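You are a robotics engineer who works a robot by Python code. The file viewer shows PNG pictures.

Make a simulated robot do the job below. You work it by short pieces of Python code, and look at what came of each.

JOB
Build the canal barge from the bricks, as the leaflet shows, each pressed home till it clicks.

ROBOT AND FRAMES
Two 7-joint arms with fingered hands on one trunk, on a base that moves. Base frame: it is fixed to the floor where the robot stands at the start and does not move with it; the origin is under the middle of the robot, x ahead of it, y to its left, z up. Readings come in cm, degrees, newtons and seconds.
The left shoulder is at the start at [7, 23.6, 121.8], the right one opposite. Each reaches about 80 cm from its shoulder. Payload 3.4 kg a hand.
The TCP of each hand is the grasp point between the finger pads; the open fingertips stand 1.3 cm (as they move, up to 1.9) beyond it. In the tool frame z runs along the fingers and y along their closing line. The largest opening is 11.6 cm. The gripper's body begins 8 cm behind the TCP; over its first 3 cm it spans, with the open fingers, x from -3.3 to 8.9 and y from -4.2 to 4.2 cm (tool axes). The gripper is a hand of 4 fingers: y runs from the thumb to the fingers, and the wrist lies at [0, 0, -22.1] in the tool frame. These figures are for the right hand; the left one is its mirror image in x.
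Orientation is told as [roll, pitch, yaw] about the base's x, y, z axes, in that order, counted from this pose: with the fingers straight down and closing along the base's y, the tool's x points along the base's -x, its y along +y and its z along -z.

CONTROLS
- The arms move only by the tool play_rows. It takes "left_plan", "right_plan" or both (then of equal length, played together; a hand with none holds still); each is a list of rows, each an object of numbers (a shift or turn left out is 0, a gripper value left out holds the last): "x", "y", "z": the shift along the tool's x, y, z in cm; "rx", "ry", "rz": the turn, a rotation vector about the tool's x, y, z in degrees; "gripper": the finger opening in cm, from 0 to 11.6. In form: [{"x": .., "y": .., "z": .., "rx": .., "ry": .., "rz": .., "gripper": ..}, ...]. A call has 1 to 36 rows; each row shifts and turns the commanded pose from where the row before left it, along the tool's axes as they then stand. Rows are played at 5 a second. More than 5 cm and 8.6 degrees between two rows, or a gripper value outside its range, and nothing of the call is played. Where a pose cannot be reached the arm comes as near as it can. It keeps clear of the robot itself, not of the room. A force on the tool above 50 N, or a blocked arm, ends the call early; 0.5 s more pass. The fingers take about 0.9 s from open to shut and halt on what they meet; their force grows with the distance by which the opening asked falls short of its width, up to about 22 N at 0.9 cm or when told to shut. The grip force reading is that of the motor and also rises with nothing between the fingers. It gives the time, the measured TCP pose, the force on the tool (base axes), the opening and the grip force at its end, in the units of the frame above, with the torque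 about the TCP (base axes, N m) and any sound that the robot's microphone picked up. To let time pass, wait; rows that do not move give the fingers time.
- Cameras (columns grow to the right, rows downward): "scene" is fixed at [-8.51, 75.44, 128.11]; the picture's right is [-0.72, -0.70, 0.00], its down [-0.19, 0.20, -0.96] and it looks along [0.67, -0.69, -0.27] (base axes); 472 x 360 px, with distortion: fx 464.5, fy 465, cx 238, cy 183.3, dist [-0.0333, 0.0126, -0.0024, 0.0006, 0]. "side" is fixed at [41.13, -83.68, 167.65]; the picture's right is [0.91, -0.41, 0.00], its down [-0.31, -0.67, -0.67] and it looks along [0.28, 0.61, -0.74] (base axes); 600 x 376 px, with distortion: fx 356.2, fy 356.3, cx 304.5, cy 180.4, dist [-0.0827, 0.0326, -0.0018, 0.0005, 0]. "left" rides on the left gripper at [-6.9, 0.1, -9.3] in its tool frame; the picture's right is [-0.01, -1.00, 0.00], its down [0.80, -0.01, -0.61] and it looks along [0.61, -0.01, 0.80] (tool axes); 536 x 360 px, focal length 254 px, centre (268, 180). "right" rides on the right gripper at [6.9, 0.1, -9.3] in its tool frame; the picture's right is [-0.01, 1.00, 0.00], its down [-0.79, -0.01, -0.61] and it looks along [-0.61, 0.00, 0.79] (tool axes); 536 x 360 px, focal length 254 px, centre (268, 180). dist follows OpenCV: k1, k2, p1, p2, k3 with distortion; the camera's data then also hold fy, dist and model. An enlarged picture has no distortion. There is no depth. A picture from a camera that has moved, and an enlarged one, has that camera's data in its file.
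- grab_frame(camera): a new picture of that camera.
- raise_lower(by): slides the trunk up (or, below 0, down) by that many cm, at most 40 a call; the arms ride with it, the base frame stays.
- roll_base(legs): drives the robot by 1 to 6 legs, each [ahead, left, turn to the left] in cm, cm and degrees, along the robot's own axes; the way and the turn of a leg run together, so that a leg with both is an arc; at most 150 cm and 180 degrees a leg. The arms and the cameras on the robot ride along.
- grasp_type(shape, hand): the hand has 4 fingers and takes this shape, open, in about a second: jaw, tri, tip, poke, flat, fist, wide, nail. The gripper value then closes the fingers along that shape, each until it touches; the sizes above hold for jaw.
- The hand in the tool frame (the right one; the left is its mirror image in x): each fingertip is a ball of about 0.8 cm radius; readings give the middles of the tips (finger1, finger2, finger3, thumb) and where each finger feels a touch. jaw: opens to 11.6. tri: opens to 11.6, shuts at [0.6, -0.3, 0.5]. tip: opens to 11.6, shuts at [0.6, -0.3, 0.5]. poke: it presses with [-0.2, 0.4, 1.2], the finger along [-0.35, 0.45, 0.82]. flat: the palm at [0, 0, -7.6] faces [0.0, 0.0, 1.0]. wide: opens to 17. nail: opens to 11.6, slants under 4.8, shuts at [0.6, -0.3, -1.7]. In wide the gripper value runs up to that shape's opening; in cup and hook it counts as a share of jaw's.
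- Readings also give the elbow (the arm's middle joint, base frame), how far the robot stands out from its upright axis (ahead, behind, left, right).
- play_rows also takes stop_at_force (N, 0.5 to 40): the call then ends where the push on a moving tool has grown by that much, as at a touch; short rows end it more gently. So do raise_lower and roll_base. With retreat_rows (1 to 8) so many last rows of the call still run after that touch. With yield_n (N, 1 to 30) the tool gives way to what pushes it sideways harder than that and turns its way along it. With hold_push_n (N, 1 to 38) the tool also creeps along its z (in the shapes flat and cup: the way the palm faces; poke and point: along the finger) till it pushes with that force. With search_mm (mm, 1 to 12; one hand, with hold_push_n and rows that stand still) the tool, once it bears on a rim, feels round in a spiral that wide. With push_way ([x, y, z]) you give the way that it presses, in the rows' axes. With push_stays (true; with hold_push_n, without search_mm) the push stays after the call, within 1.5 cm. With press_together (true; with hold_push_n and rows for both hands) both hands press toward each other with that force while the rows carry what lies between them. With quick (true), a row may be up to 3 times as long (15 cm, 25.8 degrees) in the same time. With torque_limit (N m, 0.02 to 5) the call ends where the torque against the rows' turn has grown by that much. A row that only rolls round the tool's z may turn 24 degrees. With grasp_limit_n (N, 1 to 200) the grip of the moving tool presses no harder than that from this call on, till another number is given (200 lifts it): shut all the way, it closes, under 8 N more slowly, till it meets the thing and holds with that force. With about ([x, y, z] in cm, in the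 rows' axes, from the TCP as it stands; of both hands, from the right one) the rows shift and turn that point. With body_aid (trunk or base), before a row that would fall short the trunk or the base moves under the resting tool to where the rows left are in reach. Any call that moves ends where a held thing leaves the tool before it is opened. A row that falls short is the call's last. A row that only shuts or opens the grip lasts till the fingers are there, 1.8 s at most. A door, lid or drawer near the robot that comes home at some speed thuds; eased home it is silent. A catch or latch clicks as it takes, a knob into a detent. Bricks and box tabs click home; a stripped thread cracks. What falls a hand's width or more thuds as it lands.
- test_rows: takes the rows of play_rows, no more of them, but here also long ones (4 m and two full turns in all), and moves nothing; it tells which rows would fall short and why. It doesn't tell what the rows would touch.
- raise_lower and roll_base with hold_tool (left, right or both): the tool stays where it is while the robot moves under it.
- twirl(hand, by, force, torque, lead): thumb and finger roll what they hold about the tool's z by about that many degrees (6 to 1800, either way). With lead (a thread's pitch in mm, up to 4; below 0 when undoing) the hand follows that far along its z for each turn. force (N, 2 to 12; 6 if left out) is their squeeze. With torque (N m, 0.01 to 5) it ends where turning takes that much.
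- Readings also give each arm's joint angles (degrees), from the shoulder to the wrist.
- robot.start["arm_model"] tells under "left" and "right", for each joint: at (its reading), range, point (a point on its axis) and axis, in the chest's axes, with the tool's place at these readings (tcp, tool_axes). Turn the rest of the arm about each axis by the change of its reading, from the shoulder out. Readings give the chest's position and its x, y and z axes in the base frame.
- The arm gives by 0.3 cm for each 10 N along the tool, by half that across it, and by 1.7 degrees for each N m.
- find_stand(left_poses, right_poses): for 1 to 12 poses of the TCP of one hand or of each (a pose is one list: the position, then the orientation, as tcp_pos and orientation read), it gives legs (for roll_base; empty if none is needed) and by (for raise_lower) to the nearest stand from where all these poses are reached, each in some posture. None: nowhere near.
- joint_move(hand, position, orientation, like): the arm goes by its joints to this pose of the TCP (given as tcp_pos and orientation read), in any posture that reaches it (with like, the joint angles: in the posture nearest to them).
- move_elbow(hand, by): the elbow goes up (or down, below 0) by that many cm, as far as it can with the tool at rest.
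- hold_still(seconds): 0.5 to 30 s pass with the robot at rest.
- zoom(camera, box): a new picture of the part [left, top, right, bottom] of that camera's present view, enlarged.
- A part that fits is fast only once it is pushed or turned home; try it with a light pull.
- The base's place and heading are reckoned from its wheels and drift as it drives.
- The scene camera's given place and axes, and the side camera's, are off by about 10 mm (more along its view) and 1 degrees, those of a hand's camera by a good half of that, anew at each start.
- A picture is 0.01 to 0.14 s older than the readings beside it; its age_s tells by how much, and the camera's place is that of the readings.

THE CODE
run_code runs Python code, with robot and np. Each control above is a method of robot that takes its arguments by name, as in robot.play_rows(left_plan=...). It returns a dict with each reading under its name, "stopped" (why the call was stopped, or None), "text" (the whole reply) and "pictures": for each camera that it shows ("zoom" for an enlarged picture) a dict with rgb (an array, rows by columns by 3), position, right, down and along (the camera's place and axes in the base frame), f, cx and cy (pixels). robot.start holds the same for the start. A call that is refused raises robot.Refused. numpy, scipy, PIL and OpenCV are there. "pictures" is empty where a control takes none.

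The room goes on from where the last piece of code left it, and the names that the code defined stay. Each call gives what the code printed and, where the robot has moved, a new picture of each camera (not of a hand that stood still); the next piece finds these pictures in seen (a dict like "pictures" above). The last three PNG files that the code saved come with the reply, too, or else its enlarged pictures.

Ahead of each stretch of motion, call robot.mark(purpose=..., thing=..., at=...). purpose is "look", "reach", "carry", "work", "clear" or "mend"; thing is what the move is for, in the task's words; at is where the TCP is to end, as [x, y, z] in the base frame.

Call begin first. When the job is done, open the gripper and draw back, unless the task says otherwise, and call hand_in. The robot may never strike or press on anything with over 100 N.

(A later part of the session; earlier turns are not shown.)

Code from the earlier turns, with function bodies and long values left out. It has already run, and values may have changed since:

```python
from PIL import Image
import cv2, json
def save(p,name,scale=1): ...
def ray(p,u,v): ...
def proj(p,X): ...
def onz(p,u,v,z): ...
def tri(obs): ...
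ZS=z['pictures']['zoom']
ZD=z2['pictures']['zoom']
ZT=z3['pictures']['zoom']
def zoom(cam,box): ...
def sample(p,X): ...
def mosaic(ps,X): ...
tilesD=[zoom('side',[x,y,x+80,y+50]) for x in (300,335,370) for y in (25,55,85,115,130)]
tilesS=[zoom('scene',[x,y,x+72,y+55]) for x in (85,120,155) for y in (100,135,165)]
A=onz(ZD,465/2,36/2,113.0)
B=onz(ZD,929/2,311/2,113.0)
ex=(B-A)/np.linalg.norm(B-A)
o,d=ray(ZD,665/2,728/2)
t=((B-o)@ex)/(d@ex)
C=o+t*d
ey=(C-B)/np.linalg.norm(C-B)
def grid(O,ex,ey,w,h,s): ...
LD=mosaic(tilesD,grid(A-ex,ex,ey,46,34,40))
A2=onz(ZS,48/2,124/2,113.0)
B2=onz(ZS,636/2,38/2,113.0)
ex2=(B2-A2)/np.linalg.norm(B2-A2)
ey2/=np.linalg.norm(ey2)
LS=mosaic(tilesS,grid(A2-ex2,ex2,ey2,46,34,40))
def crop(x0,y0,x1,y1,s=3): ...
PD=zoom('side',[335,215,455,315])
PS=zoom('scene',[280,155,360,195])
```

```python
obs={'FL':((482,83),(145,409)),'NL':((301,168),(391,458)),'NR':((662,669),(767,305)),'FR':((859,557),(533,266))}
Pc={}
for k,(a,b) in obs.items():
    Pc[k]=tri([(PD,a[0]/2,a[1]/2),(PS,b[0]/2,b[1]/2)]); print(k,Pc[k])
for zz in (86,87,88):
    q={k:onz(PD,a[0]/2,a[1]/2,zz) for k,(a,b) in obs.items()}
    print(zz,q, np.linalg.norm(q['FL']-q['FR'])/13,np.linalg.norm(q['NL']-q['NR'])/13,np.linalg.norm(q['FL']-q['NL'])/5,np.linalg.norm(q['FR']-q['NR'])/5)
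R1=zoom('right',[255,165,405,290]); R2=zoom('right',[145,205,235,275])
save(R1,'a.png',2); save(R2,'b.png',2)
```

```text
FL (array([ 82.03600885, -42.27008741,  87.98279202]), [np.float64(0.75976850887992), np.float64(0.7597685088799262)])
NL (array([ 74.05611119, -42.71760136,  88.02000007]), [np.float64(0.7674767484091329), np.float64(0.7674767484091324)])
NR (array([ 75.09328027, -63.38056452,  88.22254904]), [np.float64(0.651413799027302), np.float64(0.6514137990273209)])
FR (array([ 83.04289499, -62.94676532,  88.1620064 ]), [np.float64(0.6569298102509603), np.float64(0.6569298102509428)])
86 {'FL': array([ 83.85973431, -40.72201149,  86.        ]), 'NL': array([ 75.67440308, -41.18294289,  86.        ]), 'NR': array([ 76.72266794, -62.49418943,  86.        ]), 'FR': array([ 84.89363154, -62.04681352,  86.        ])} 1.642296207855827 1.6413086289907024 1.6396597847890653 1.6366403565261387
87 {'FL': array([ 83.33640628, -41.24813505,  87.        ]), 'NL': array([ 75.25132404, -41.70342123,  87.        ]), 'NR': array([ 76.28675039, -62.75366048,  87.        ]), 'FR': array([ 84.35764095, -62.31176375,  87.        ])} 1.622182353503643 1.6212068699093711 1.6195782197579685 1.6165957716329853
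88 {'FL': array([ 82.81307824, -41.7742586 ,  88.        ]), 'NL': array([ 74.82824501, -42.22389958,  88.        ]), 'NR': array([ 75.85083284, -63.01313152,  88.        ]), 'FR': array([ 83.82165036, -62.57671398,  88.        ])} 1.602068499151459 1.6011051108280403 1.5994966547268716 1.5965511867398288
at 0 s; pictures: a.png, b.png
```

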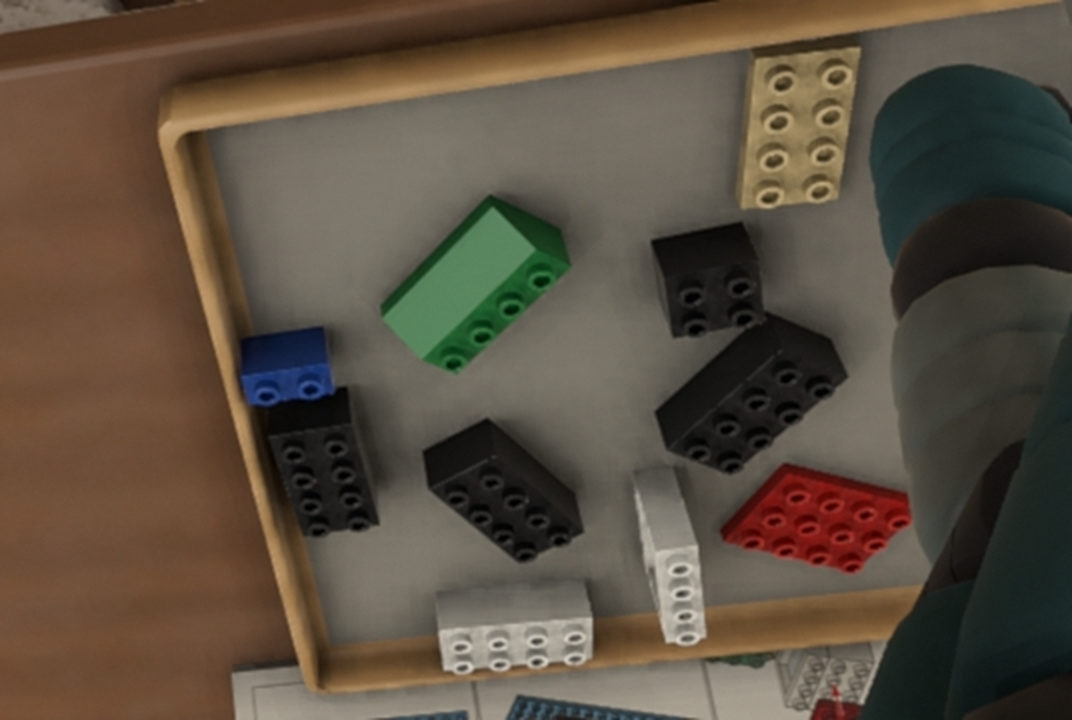

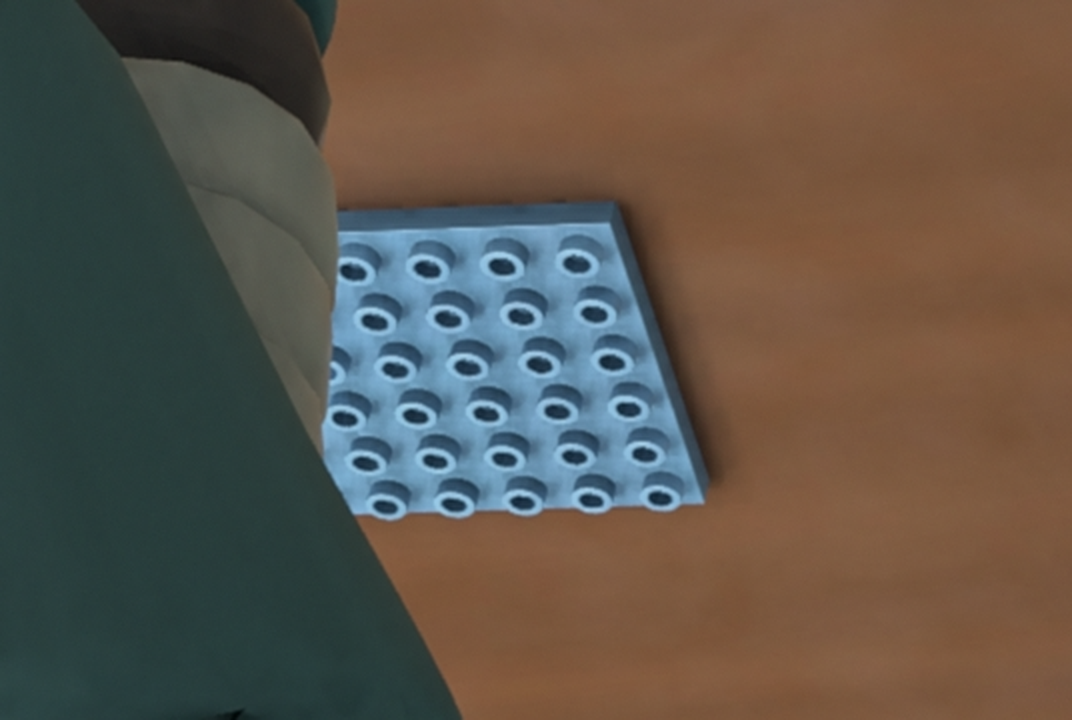

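```python
tilesT=[zoom('side',[x,y,x+80,y+50]) for x in (200,250,300) for y in (80,110,140,170)]
def ortho(ps,x0,x1,y0,y1,z,s,step=5):
    # picture: right = -y, up = +x
    X=grid(np.array([x1,y1,z],float),np.array([0,-1.,0]),np.array([-1.,0,0]),y1-y0,x1-x0,s)
    im=np.ascontiguousarray(mosaic(ps,X))
    if step:
        for x in np.arange(np.ceil(x0/step)*step,x1,step):
            v=int((x1-x)*s); cv2.line(im,(0,v),(12,v),(255,255,0),1); cv2.putText(im,f'{x:.0f}',(14,v+5),0,0.5,(255,255,0),1)
        for y in np.arange(np.ceil(y0/step)*step,y1,step):
            u=int((y1-y)*s); cv2.line(im,(u,0),(u,12),(255,255,0),1); cv2.putText(im,f'{y:.0f}',(u-10,28),0,0.5,(255,255,0),1)
    return im
Image.fromarray(ortho(tilesT,55,100,-30,25,89.5,28)).save('a.png')
S0=robot.start['pictures']
for u,v in [(207,124),(300,250),(380,345),(580,258)]: print('table',onz(S0['side'],u,v,87.0))
L=S0['left']
for zz in (15,20,25): print(zz,onz(L,290,80,zz),onz(L,242,110,zz),onz(L,343,110,zz))
B1=zoom('side',[60,230,230,376]); save(B1,'b.png',2)
B2=zoom('side',[180,110,420,376]); save(B2,'c.png',2)
```

```text
table [50.77676253 22.33535589 87.        ]
table [ 60.20469794 -38.91114643  87.        ]
table [ 66.29544896 -68.20415056  87.        ]
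table [126.12687442 -72.58307913  87.        ]
15 [22.04754039  1.31359847 15.        ] [ 8.85096465 22.01095012 15.        ] [  9.28262779 -23.22793983  15.        ]
20 [23.46499719  1.74293236 20.        ] [10.87139028 21.49459491 20.        ] [ 11.28333017 -21.67727092  20.        ]
25 [24.882454    2.17226625 25.        ] [12.89181591 20.9782397  25.        ] [ 13.28403254 -20.126602    25.        ]
at 0 s; pictures: a.png, b.png, c.png
```

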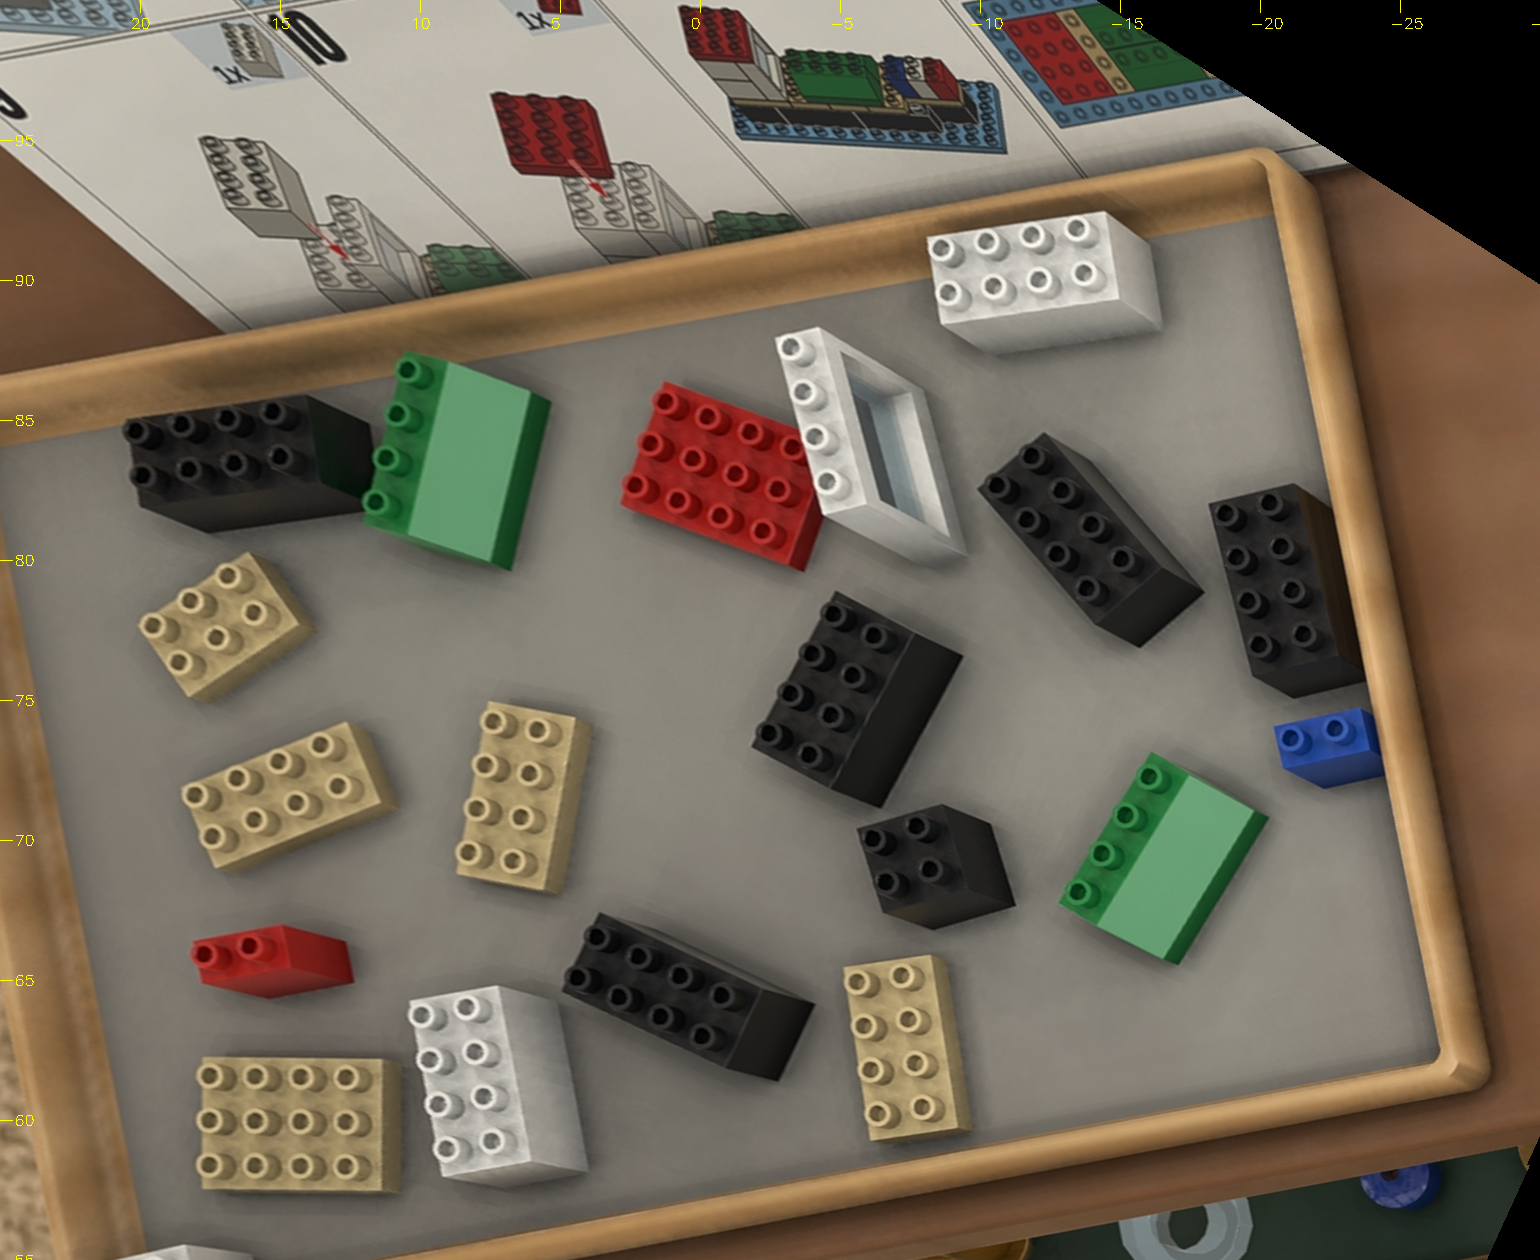

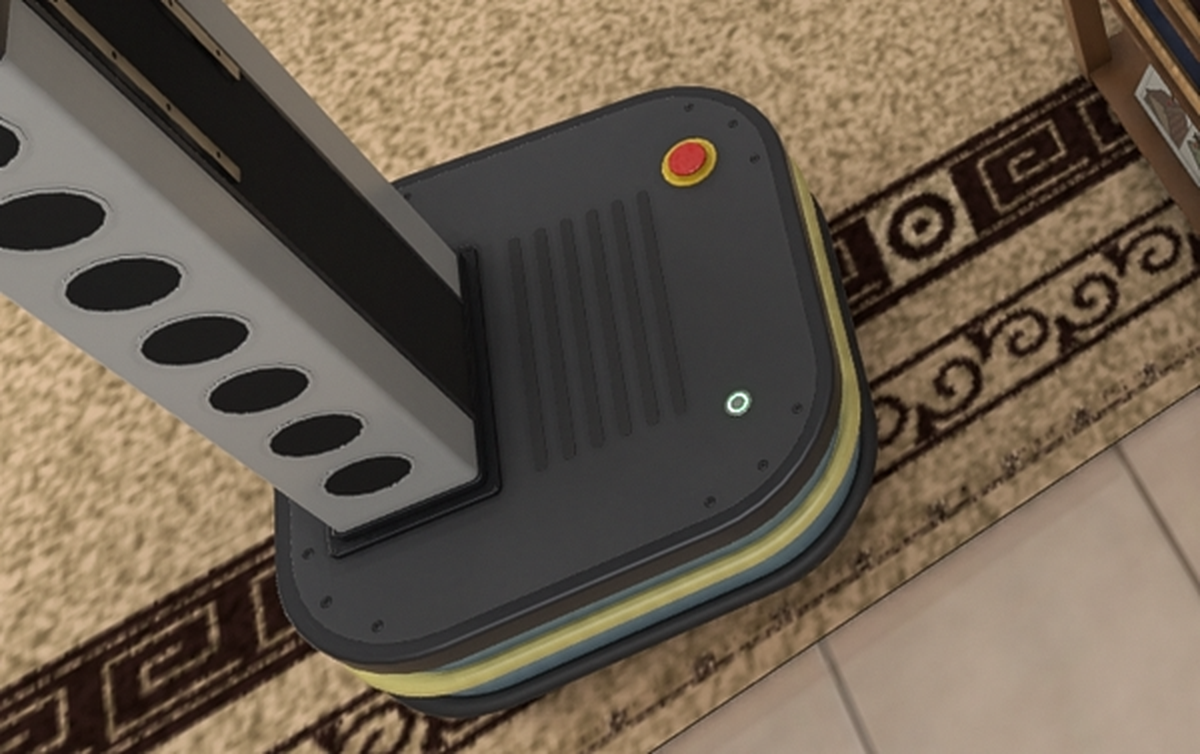

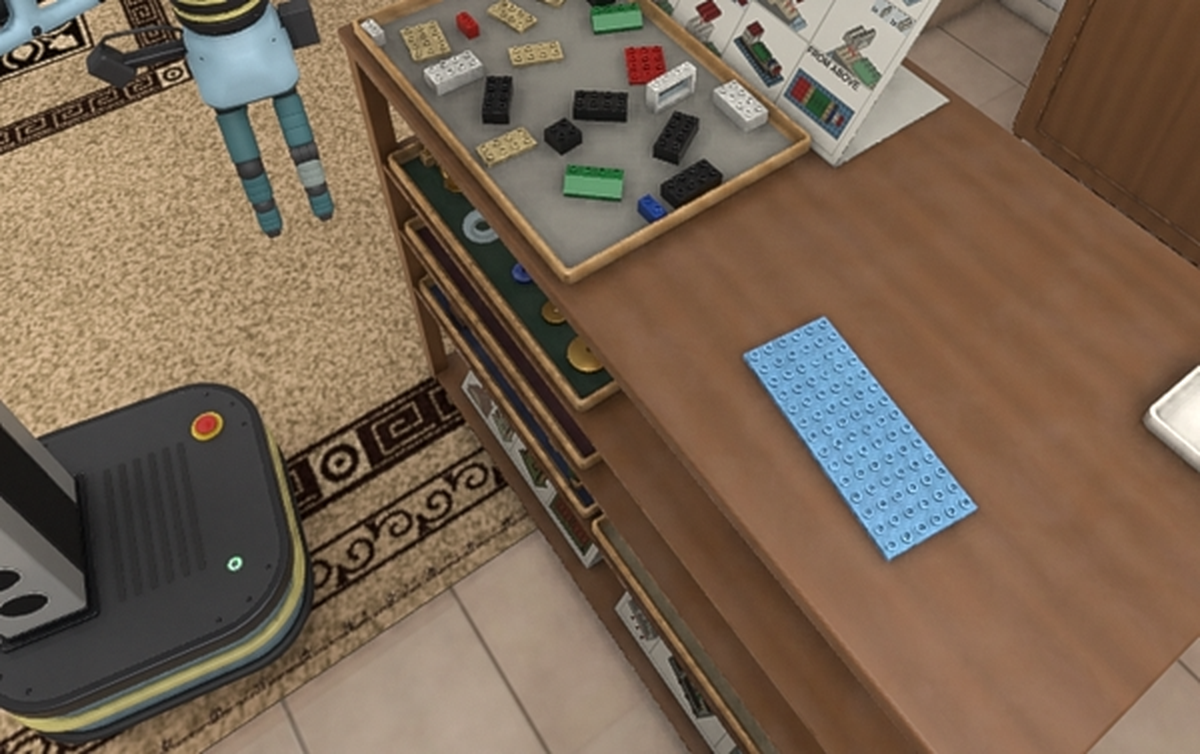

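```python
H1=zoom('side',[140,130,230,200]); save(H1,'a.png',2)
H2=zoom('scene',[215,100,295,150]); save(H2,'b.png',2)
H3=zoom('side',[150,20,230,90]); save(H3,'c.png',2)
```

```text
at 0 s; pictures: a.png, b.png, c.png
```

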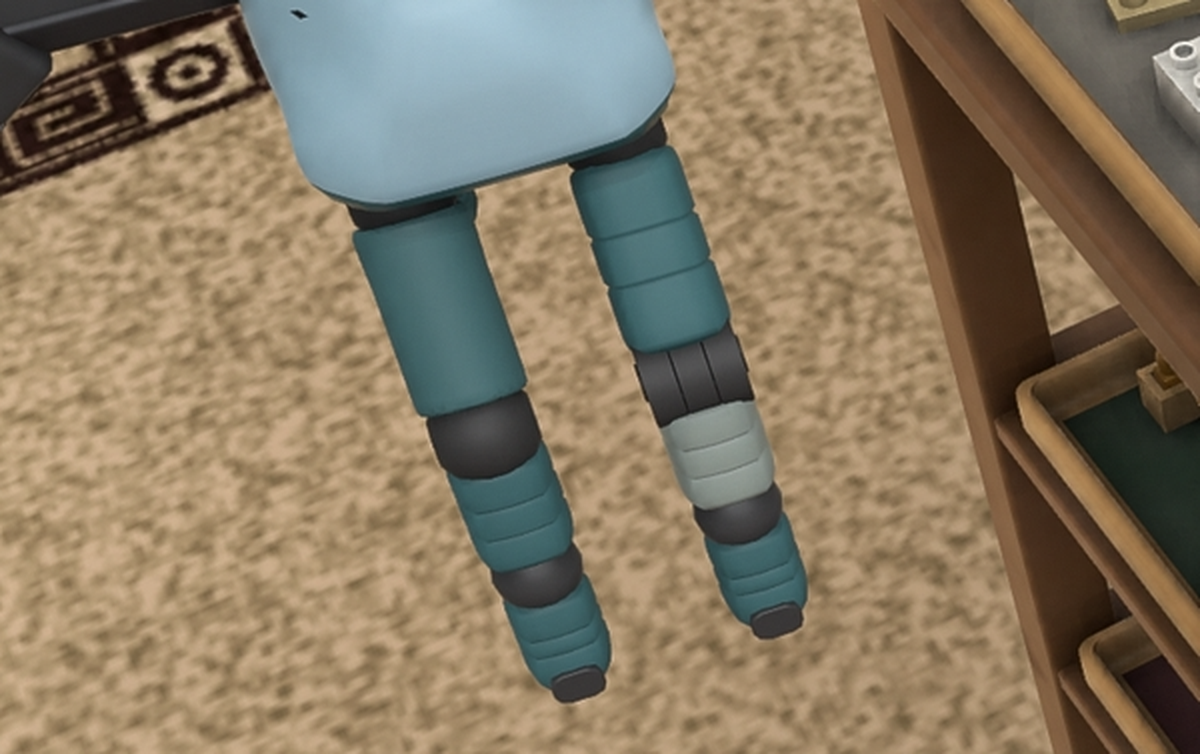

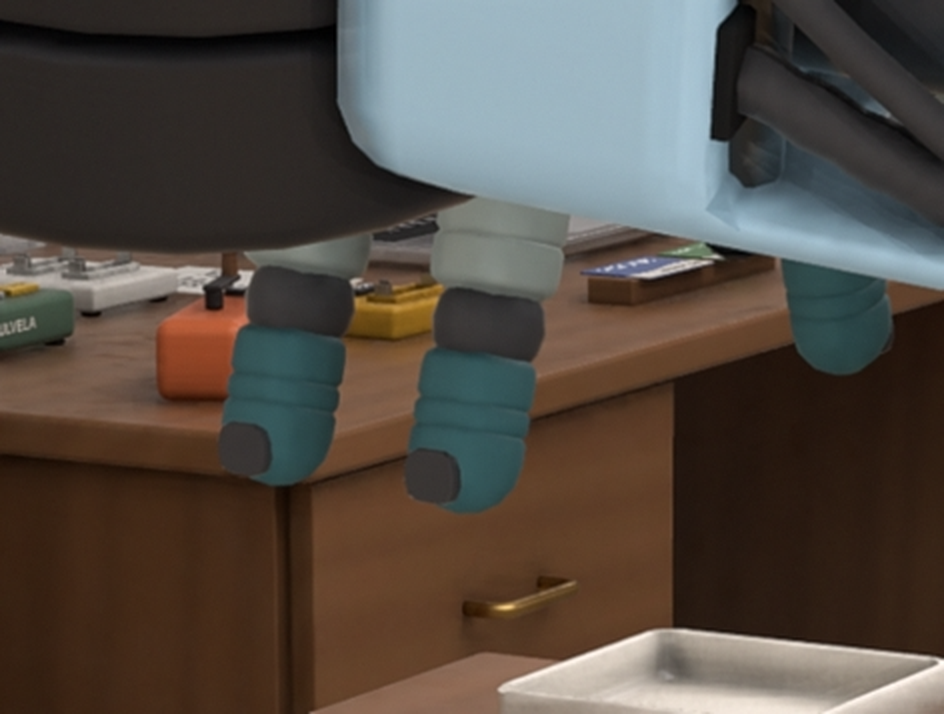

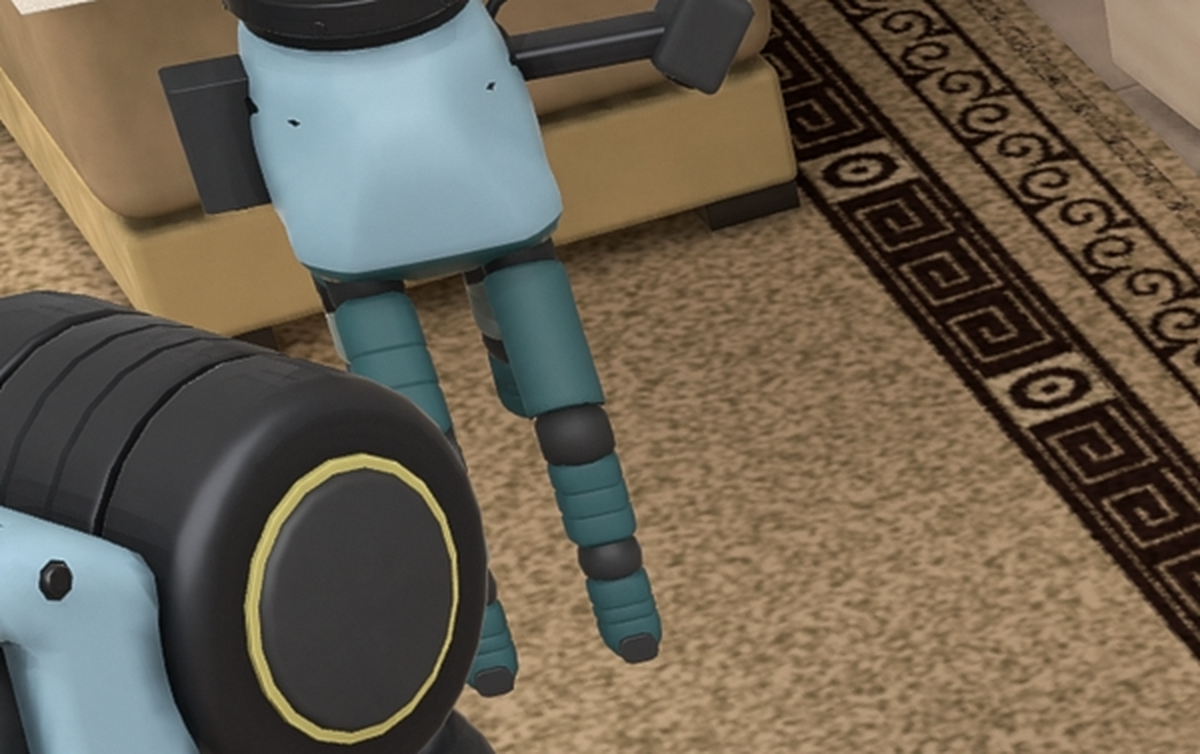

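```python
from scipy.spatial.transform import Rotation as Rot, Slerp
from scipy.optimize import least_squares
np.set_printoptions(precision=2,suppress=True,linewidth=160)
R0=np.diag([-1.,1,-1])
def Rz(a): return Rot.from_euler('z',a,degrees=True).as_matrix()
def ori2R(o): return Rot.from_euler('xyz',o,degrees=True).as_matrix()@R0
def R2ori(R): return Rot.from_matrix(R@R0.T).as_euler('xyz',degrees=True)
AM=robot.start['arm_model']
def fk(h,q):
    m=AM[h]; R=np.eye(3); t=np.zeros(3); pts=[]
    for i in range(7):
        a=np.array(m['axis'][i]); p=np.array(m['point'][i]); pts.append(R@p+t)
        Ri=Rot.from_rotvec(a/np.linalg.norm(a)*np.radians(q[i]-m['at'][i])).as_matrix()
        t=t+R@(p-Ri@p); R=R@Ri
    return R@np.array(m['tcp'])+t, R@np.array(m['tool_axes']).T, pts
def ik(h,p,R,q0,w=0.003):
    m=AM[h]; lo,hi=np.array(m['range']).T
    def f(q):
        pp,RR,_=fk(h,q); return np.r_[pp-p,Rot.from_matrix(RR@R.T).as_rotvec()*20,w*(q-q0)]
    s=least_squares(f,np.clip(q0,lo+2.1,hi-2.1),bounds=(lo+2,hi-2)); return s.x,np.linalg.norm(s.fun[:6])
pts=np.array(AM['right']['point']); print('upper',np.linalg.norm(pts[3]-pts[1]),'fore',np.linalg.norm(pts[5]-pts[3]))
for q4 in (2,10,20,30,40):
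    q=np.array(AM['right']['at']); q[3]=q4; P=fk('right',q)[2]; print(q4,np.linalg.norm(P[5]-P[1]))
# studs read off the top view (made at z=89.5): first and last stud of a diagonal
cam=np.array(S0['side']['position'])
def o2w(u,v,z):
    X=np.array([100-v/28,25-u/28,89.5]); return cam+(X-cam)*(z-cam[2])/(89.5-cam[2])
FLOOR=87.4
raw={'k1':(4,2,1.92,[(137,431),(272,410),(279,456),(143,475)]),
'k2':(4,2,1.92,[(597,935),(721,994),(702,1036),(576,977)]),
'k3':(4,2,1.92,[(833,612),(768,733),(809,754),(874,634)]),
'k4':(4,2,1.92,[(1031,455),(1122,558),(1087,588),(996,485)]),
'k5':(4,2,1.92,[(1224,514),(1259,645),(1303,634),(1269,501)]),
'k22':(2,2,1.92,[(872,838),(916,826),(929,869),(885,882)]),
't34':(4,3,.64,[(209,1076),(345,1077),(345,1165),(209,1164)]),
't1':(4,2,.64,[(194,795),(320,744),(338,786),(211,837)]),
't2':(4,2,.64,[(493,720),(468,852),(512,860),(537,729)]),
't3':(4,2,.64,[(856,981),(877,1113),(922,1106),(901,974)]),
't23':(3,2,.64,[(152,625),(228,575),(254,612),(178,662)]),
'g1':(4,1,1.92,[(408,370),(375,501),(375,501),(408,370)]),
'g2':(4,1,1.92,[(1149,776),(1078,891),(1078,891),(1149,776)]),
'r12':(2,1,1.92,[(204,954),(249,945),(249,945),(204,954)]),
'b12':(2,1,1.92,[(1290,738),(1335,728),(1335,728),(1290,738)]),
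'w1':(4,2,1.92,[(421,1015),(446,1148),(491,1140),(466,1006)]),
'w2':(4,2,1.92,[(941,248),(1076,229),(1083,273),(948,293)]),
'win':(4,1,3.84,[(790,347),(827,482),(827,482),(790,347)]),
'r34':(4,3,.64,[(666,400),(793,445),(762,531),(634,485)])}
BR={}
for k,(n,m,hh,c) in raw.items():
    P=np.array([o2w(u,v,FLOOR+hh+.4) for u,v in c]); d=(P[1]-P[0]+P[2]-P[3])/2
    BR[k]=dict(n=n,m=m,h=hh,c=P.mean(0),a=np.degrees(np.arctan2(d[1],d[0])))
    print(k,P.mean(0),round(BR[k]['a'],1),'pitch',round(np.linalg.norm(d)/(n-1),3))
P=np.array([onz(ZT,u/2,v/2,FLOOR+2.32) for u,v in [(160,213),(176,226)]]); d=P[1]-P[0]
BR['w12']=dict(n=2,m=1,h=1.92,c=P.mean(0),a=np.degrees(np.arctan2(d[1],d[0]))); print(BR['w12'])
```

```text
upper 27.49873087980607 fore 30.489549029134555
2 57.794358042497755
10 57.98404489549207
20 57.82497938755474
30 57.22701712674836
40 56.19474673934861
k1 [84.06 17.3  89.72] -81.6 pitch 1.626
k2 [64.74  1.58 89.72] -115.3 pitch 1.641
k3 [75.5  -4.54 89.72] 151.7 pitch 1.625
k4 [ 81.26 -13.02  89.72] -138.5 pitch 1.632
k5 [ 79.41 -20.31  89.72] -165.4 pitch 1.62
k22 [69.43 -7.38 89.72] -74.1 pitch 1.629
t34 [60.24 16.45 88.44] -90.4 pitch 1.641
t1 [72.18 16.85 88.44] -68.0 pitch 1.646
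t2 [72.19  8.28 88.44] 169.2 pitch 1.615
t3 [63.03 -5.71 88.44] -171.0 pitch 1.613
t23 [78.41 19.13 88.44] -56.7 pitch 1.647
g1 [84.32 10.75 89.72] 165.9 pitch 1.604
g2 [ 70.15 -14.96  89.72] 148.3 pitch 1.604
r12 [66.02 16.63 89.72] -78.7 pitch 1.634
b12 [ 73.73 -22.05  89.72] -77.5 pitch 1.642
w1 [61.47  8.45 89.72] -169.4 pitch 1.612
w2 [ 90.55 -11.35  89.72] -81.8 pitch 1.619
win [83.99 -6.06 91.64] -164.7 pitch 1.621
r34 [83.96  0.64 88.44] -109.6 pitch 1.633
{'n': 2, 'm': 1, 'h': 1.92, 'c': array([54.4 , 19.94, 89.72]), 'a': np.float64(-71.39361638921845)}
at 0 s; pictures: none, as the robot has not moved
```

```python
TA=9.7
def t2b(tx,ty): return (Rz(TA)@np.array([tx,ty,0.]))[:2]
def check(tx,ty,hd,dz=0):
    b=t2b(tx,ty); H=hd+TA; Rb=Rz(H); ch=np.array([b[0],b[1],122.29+dz])+Rb@np.array([.27,0,0])
    print('stand',b,H)
    q=np.array(AM['right']['at'],float)
    for name,p,yaw in [('k3',(75.5,-4.5,89.5),151.7),('stern',(78.9,-44.6,89),92.8),('bow',(79.8,-61,92),92.8),('bow up',(79.8,-61,100),92.8),('mid',(79.3,-52,92),2.8),('mid',(79.3,-52,92),182.8),('w2',(90.5,-11.3,89),98),('k1',(84,17.3,89),98),('k1 up',(84,17.3,98),98),('w12',(54.4,20,89),108),('t3',(63,-5.7,88.5),99)]:
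        pc=Rb.T@(np.array(p)-ch); Rc=Rb.T@Rz(yaw)@R0
        q,e=ik('right',pc,Rc,q); P=fk('right',q)[2]
        print(name,np.round(q),round(e,2),'elbow',Rb@P[3]+ch)
check(18.5,-17,50)
check(19,-14,42)
# table edge near the floor, from side and right cameras
RS=S0['right']
print('top edge by right cam',[onz(RS,u,v,87.0)@Rz(TA)[:,0] for u,v in [(5,212),(260,167),(530,146)]])
RZ=zoom('right',[120,20,480,200]); save(RZ,'a.png',2)
BZ=zoom('left',[220,60,360,190]); save(BZ,'b.png',2)
```

```text
stand [ 21.1  -13.64] 59.7
k3 [-17. 113. -17. 116. -82.  51.  21.] 0.01 elbow [ 69.71 -27.73 130.52]
stern [  39.  131. -108.   94.  -43.   38.  -10.] 0.01 elbow [ 58.76 -40.18 133.6 ]
bow [  67.  127. -126.   50.  -39.   63.  -38.] 0.01 elbow [ 57.89 -43.41 126.  ]
bow up [  55.  132. -114.   53.  -39.   70.  -37.] 0.0 elbow [ 56.68 -42.89 130.32]
mid [  26.  127. -114.   80.   -9.   43.   50.] 0.0 elbow [ 61.47 -37.64 134.27]
mid [  56.  136. -113.   80.  -50.   53. -108.] 0.01 elbow [ 55.37 -43.29 130.91]
w2 [ 74.  91. -93.  81. -87.  71.  42.] 0.01 elbow [ 69.75 -31.33 121.03]
k1 [ 80.  42. -93.  50. -89.  77.  60.] 0.0 elbow [ 70.01  -8.97 117.79]
k1 up [ 89.  46. -92.  56. -89.  87.  62.] 0.0 elbow [ 70.79 -10.15 121.44]
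w12 [  79.   36.  -96.   99. -100.   79.  106.] 0.0 elbow [ 68.6   -6.28 117.23]
t3 [  73.   96. -101.  140. -111.   71.   98.] 0.0 elbow [ 68.49 -33.69 121.41]
stand [ 21.09 -10.6 ] 51.7
k3 [-36. 110.   7. 113. -85.  56.  20.] 0.0 elbow [ 68.89 -29.21 128.23]
stern [ 22. 125. -93.  92. -33.  37. -16.] 0.01 elbow [ 59.7  -38.62 134.06]
bow [  50.  114. -123.   47.  -23.   61.  -43.] 0.01 elbow [ 59.3  -42.04 126.4 ]
bow up [  39.  122. -108.   50.  -25.   69.  -42.] 0.0 elbow [ 57.89 -41.64 130.78]
mid [  8. 122. -98.  78.  -2.  44.  46.] 0.01 elbow [ 61.91 -36.63 133.91]
mid [  43.  126. -104.   78.  -42.   51. -111.] 0.01 elbow [ 56.21 -42.31 131.55]
w2 [ 72.  81. -89.  78. -89.  73.  40.] 0.01 elbow [ 68.88 -30.97 119.82]
k1 [ 79.  32. -91.  44. -92.  79.  56.] 0.0 elbow [ 68.4   -8.21 117.12]
k1 up [ 88.  36. -89.  51. -91.  89.  59.] 0.0 elbow [ 69.36  -9.43 120.99]
w12 [  77.   29.  -94.   97. -102.   82.  103.] 0.0 elbow [ 67.59  -7.03 116.15]
t3 [  72.   89.  -99.  138. -110.   73.   95.] 0.0 elbow [ 67.18 -34.26 120.47]
top edge by right cam [np.float64(53.27181791105496), np.float64(51.7436603881948), np.float64(55.59463679831452)]
at 0 s; pictures: a.png, b.png
```

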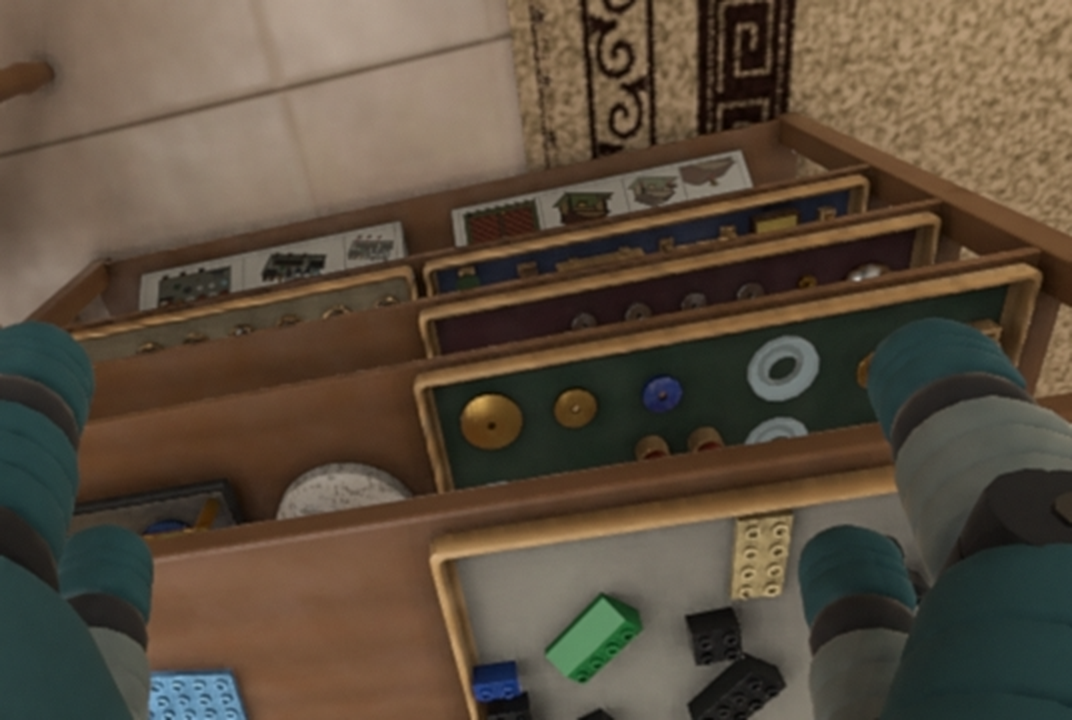

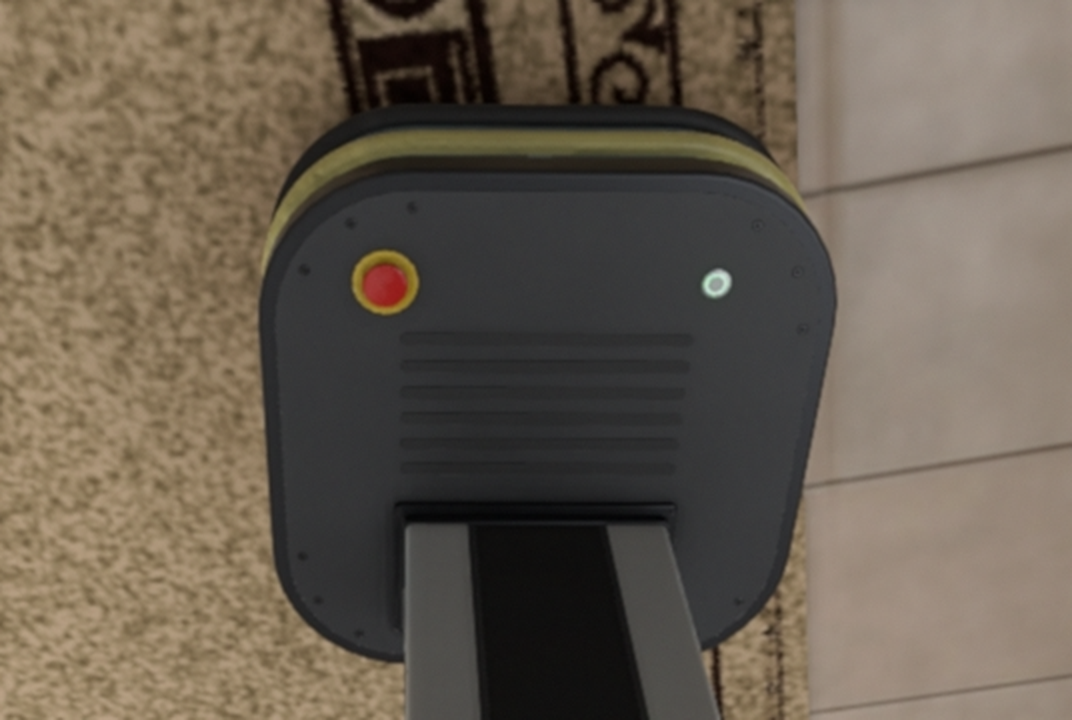

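```python
tgt=t2b(20,-15); H=45+TA
x0,y0,h0=robot.start['robot x, y, heading']
th=H-h0; D=Rz(-h0)@np.r_[tgt-[x0,y0],0]
w=Rz(-th/2)@D*(np.radians(th/2)/np.sin(np.radians(th/2)))
print(tgt,th,w)
robot.mark(purpose='reach',thing='tray of bricks and blue base plate',at=list(np.round(np.r_[tgt,0]+Rz(H)@np.array([39.4,-27,114.2]),1)))
r=robot.roll_base(legs=[[float(w[0]),float(w[1]),float(th)]])
print(r['text'])
```

```text
[ 22.24 -11.42] 54.900000000000006 [ 14.94 -21.48   0.  ]
time_s: 3.0
left_tcp_pos: [38.92, 32.5, 115.25]
left_orientation: [0.1, -0.1, 56.7]
left_contact_force: [0.3, 0.5, 0.2]
left_wrist_torque: [0.0, 0.07, 0.03]
left_finger_gap: 11.59
left_grip_force: 0.0
left_shape: jaw
left_fingertips: [[-1.87, 6.57, 0.52], [1.86, 6.68, 0.46], [1.89, -6.7, 0.47], [-1.89, -6.58, 0.45]]
left_joint angles: [96.9, 32.1, -72.8, 92.9, -82.1, 110.2, -26.8]
left_elbow: [9.83, 34.5, 125.55]
right_tcp_pos: [66.26, 6.21, 114.13]
right_orientation: [0.2, -0.1, 56.5]
right_contact_force: [-0.2, -0.5, 0.1]
right_wrist_torque: [0.01, 0.04, -0.01]
right_finger_gap: 11.57
right_grip_force: 0.1
right_shape: jaw
right_fingertips: [[1.92, 6.67, 0.44], [-1.87, 6.58, 0.52], [-1.84, -6.53, 0.56], [1.93, -6.59, 0.51]]
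right_joint angles: [-17.1, 132.0, 30.3, 115.6, -50.8, 79.9, 129.5]
right_elbow: [66.78, -22.8, 139.48]
trunk travel left (down, up): [-72.5, 21.5]
robot x, y, heading: [22.63, -11.39, 56.6]
stands out: [55.4, 26.5, 41.8, 52.1]
chest position: [23.27, -12.92, 122.22]
chest axes: [[0.5497, 0.8354, 0.0069], [-0.8354, 0.5496, 0.0096], [0.0043, -0.0111, 0.9999]]
at 3 s; pictures: scene, right, left, side
```

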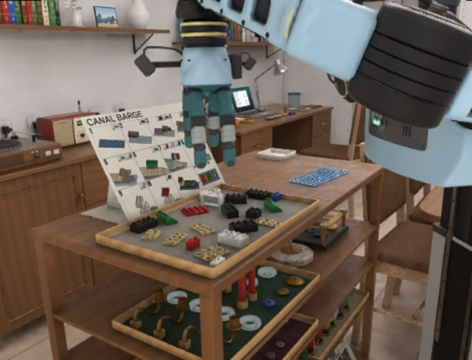

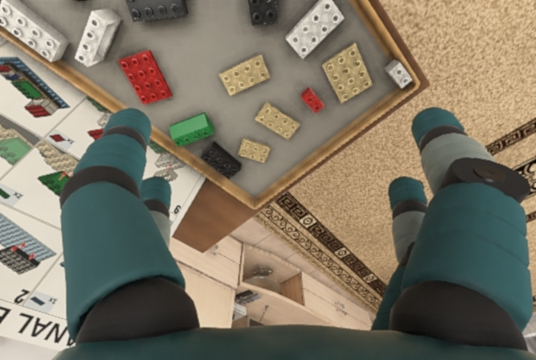

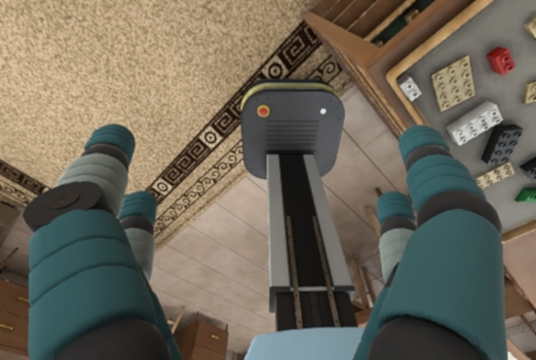

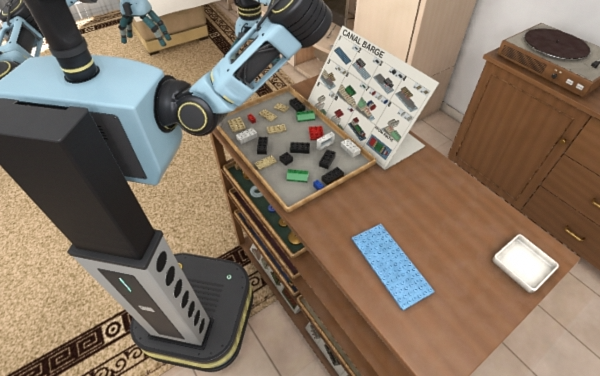

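```python
RD=r  # last readings
def tiles(cam,box,w=120):
    h=w*360/536; x0,y0,x1,y1=box; out=[]
    nx=max(1,int(np.ceil((x1-x0-8)/(w-8)))); ny=max(1,int(np.ceil((y1-y0-8)/(h-8))))
    for x in (np.linspace(x0,x1-w,nx) if nx>1 else [(x0+x1-w)/2]):
        for y in (np.linspace(y0,y1-h,ny) if ny>1 else [(y0+y1-h)/2]):
            x=min(max(x,0),536-w); y=min(max(y,0),360-h)
            out.append(zoom(cam,[x,y,x+w,y+h]))
    return out
V0=tiles('right',[0,0,430,215],130)
V0r=r
print(len(V0),{k:v for k,v in V0[0].items() if k!='rgb'})
Image.fromarray(ortho(V0,48,98,-20,30,89.7,30)).save('a.png')
Z=zoom('right',[310,35,400,105]); save(Z,'b.png',2)
```

```text
12 {'position': array([ 62.54,   0.5 , 123.32]), 'right': array([-0.83,  0.56,  0.  ]), 'down': array([0.44, 0.66, 0.61]), 'along': array([ 0.34,  0.51, -0.79]), 'f': 1047.0, 'cx': 1105.0, 'cy': 742.2, 'age_s': 0.021}
at 3 s; pictures: a.png, b.png
```

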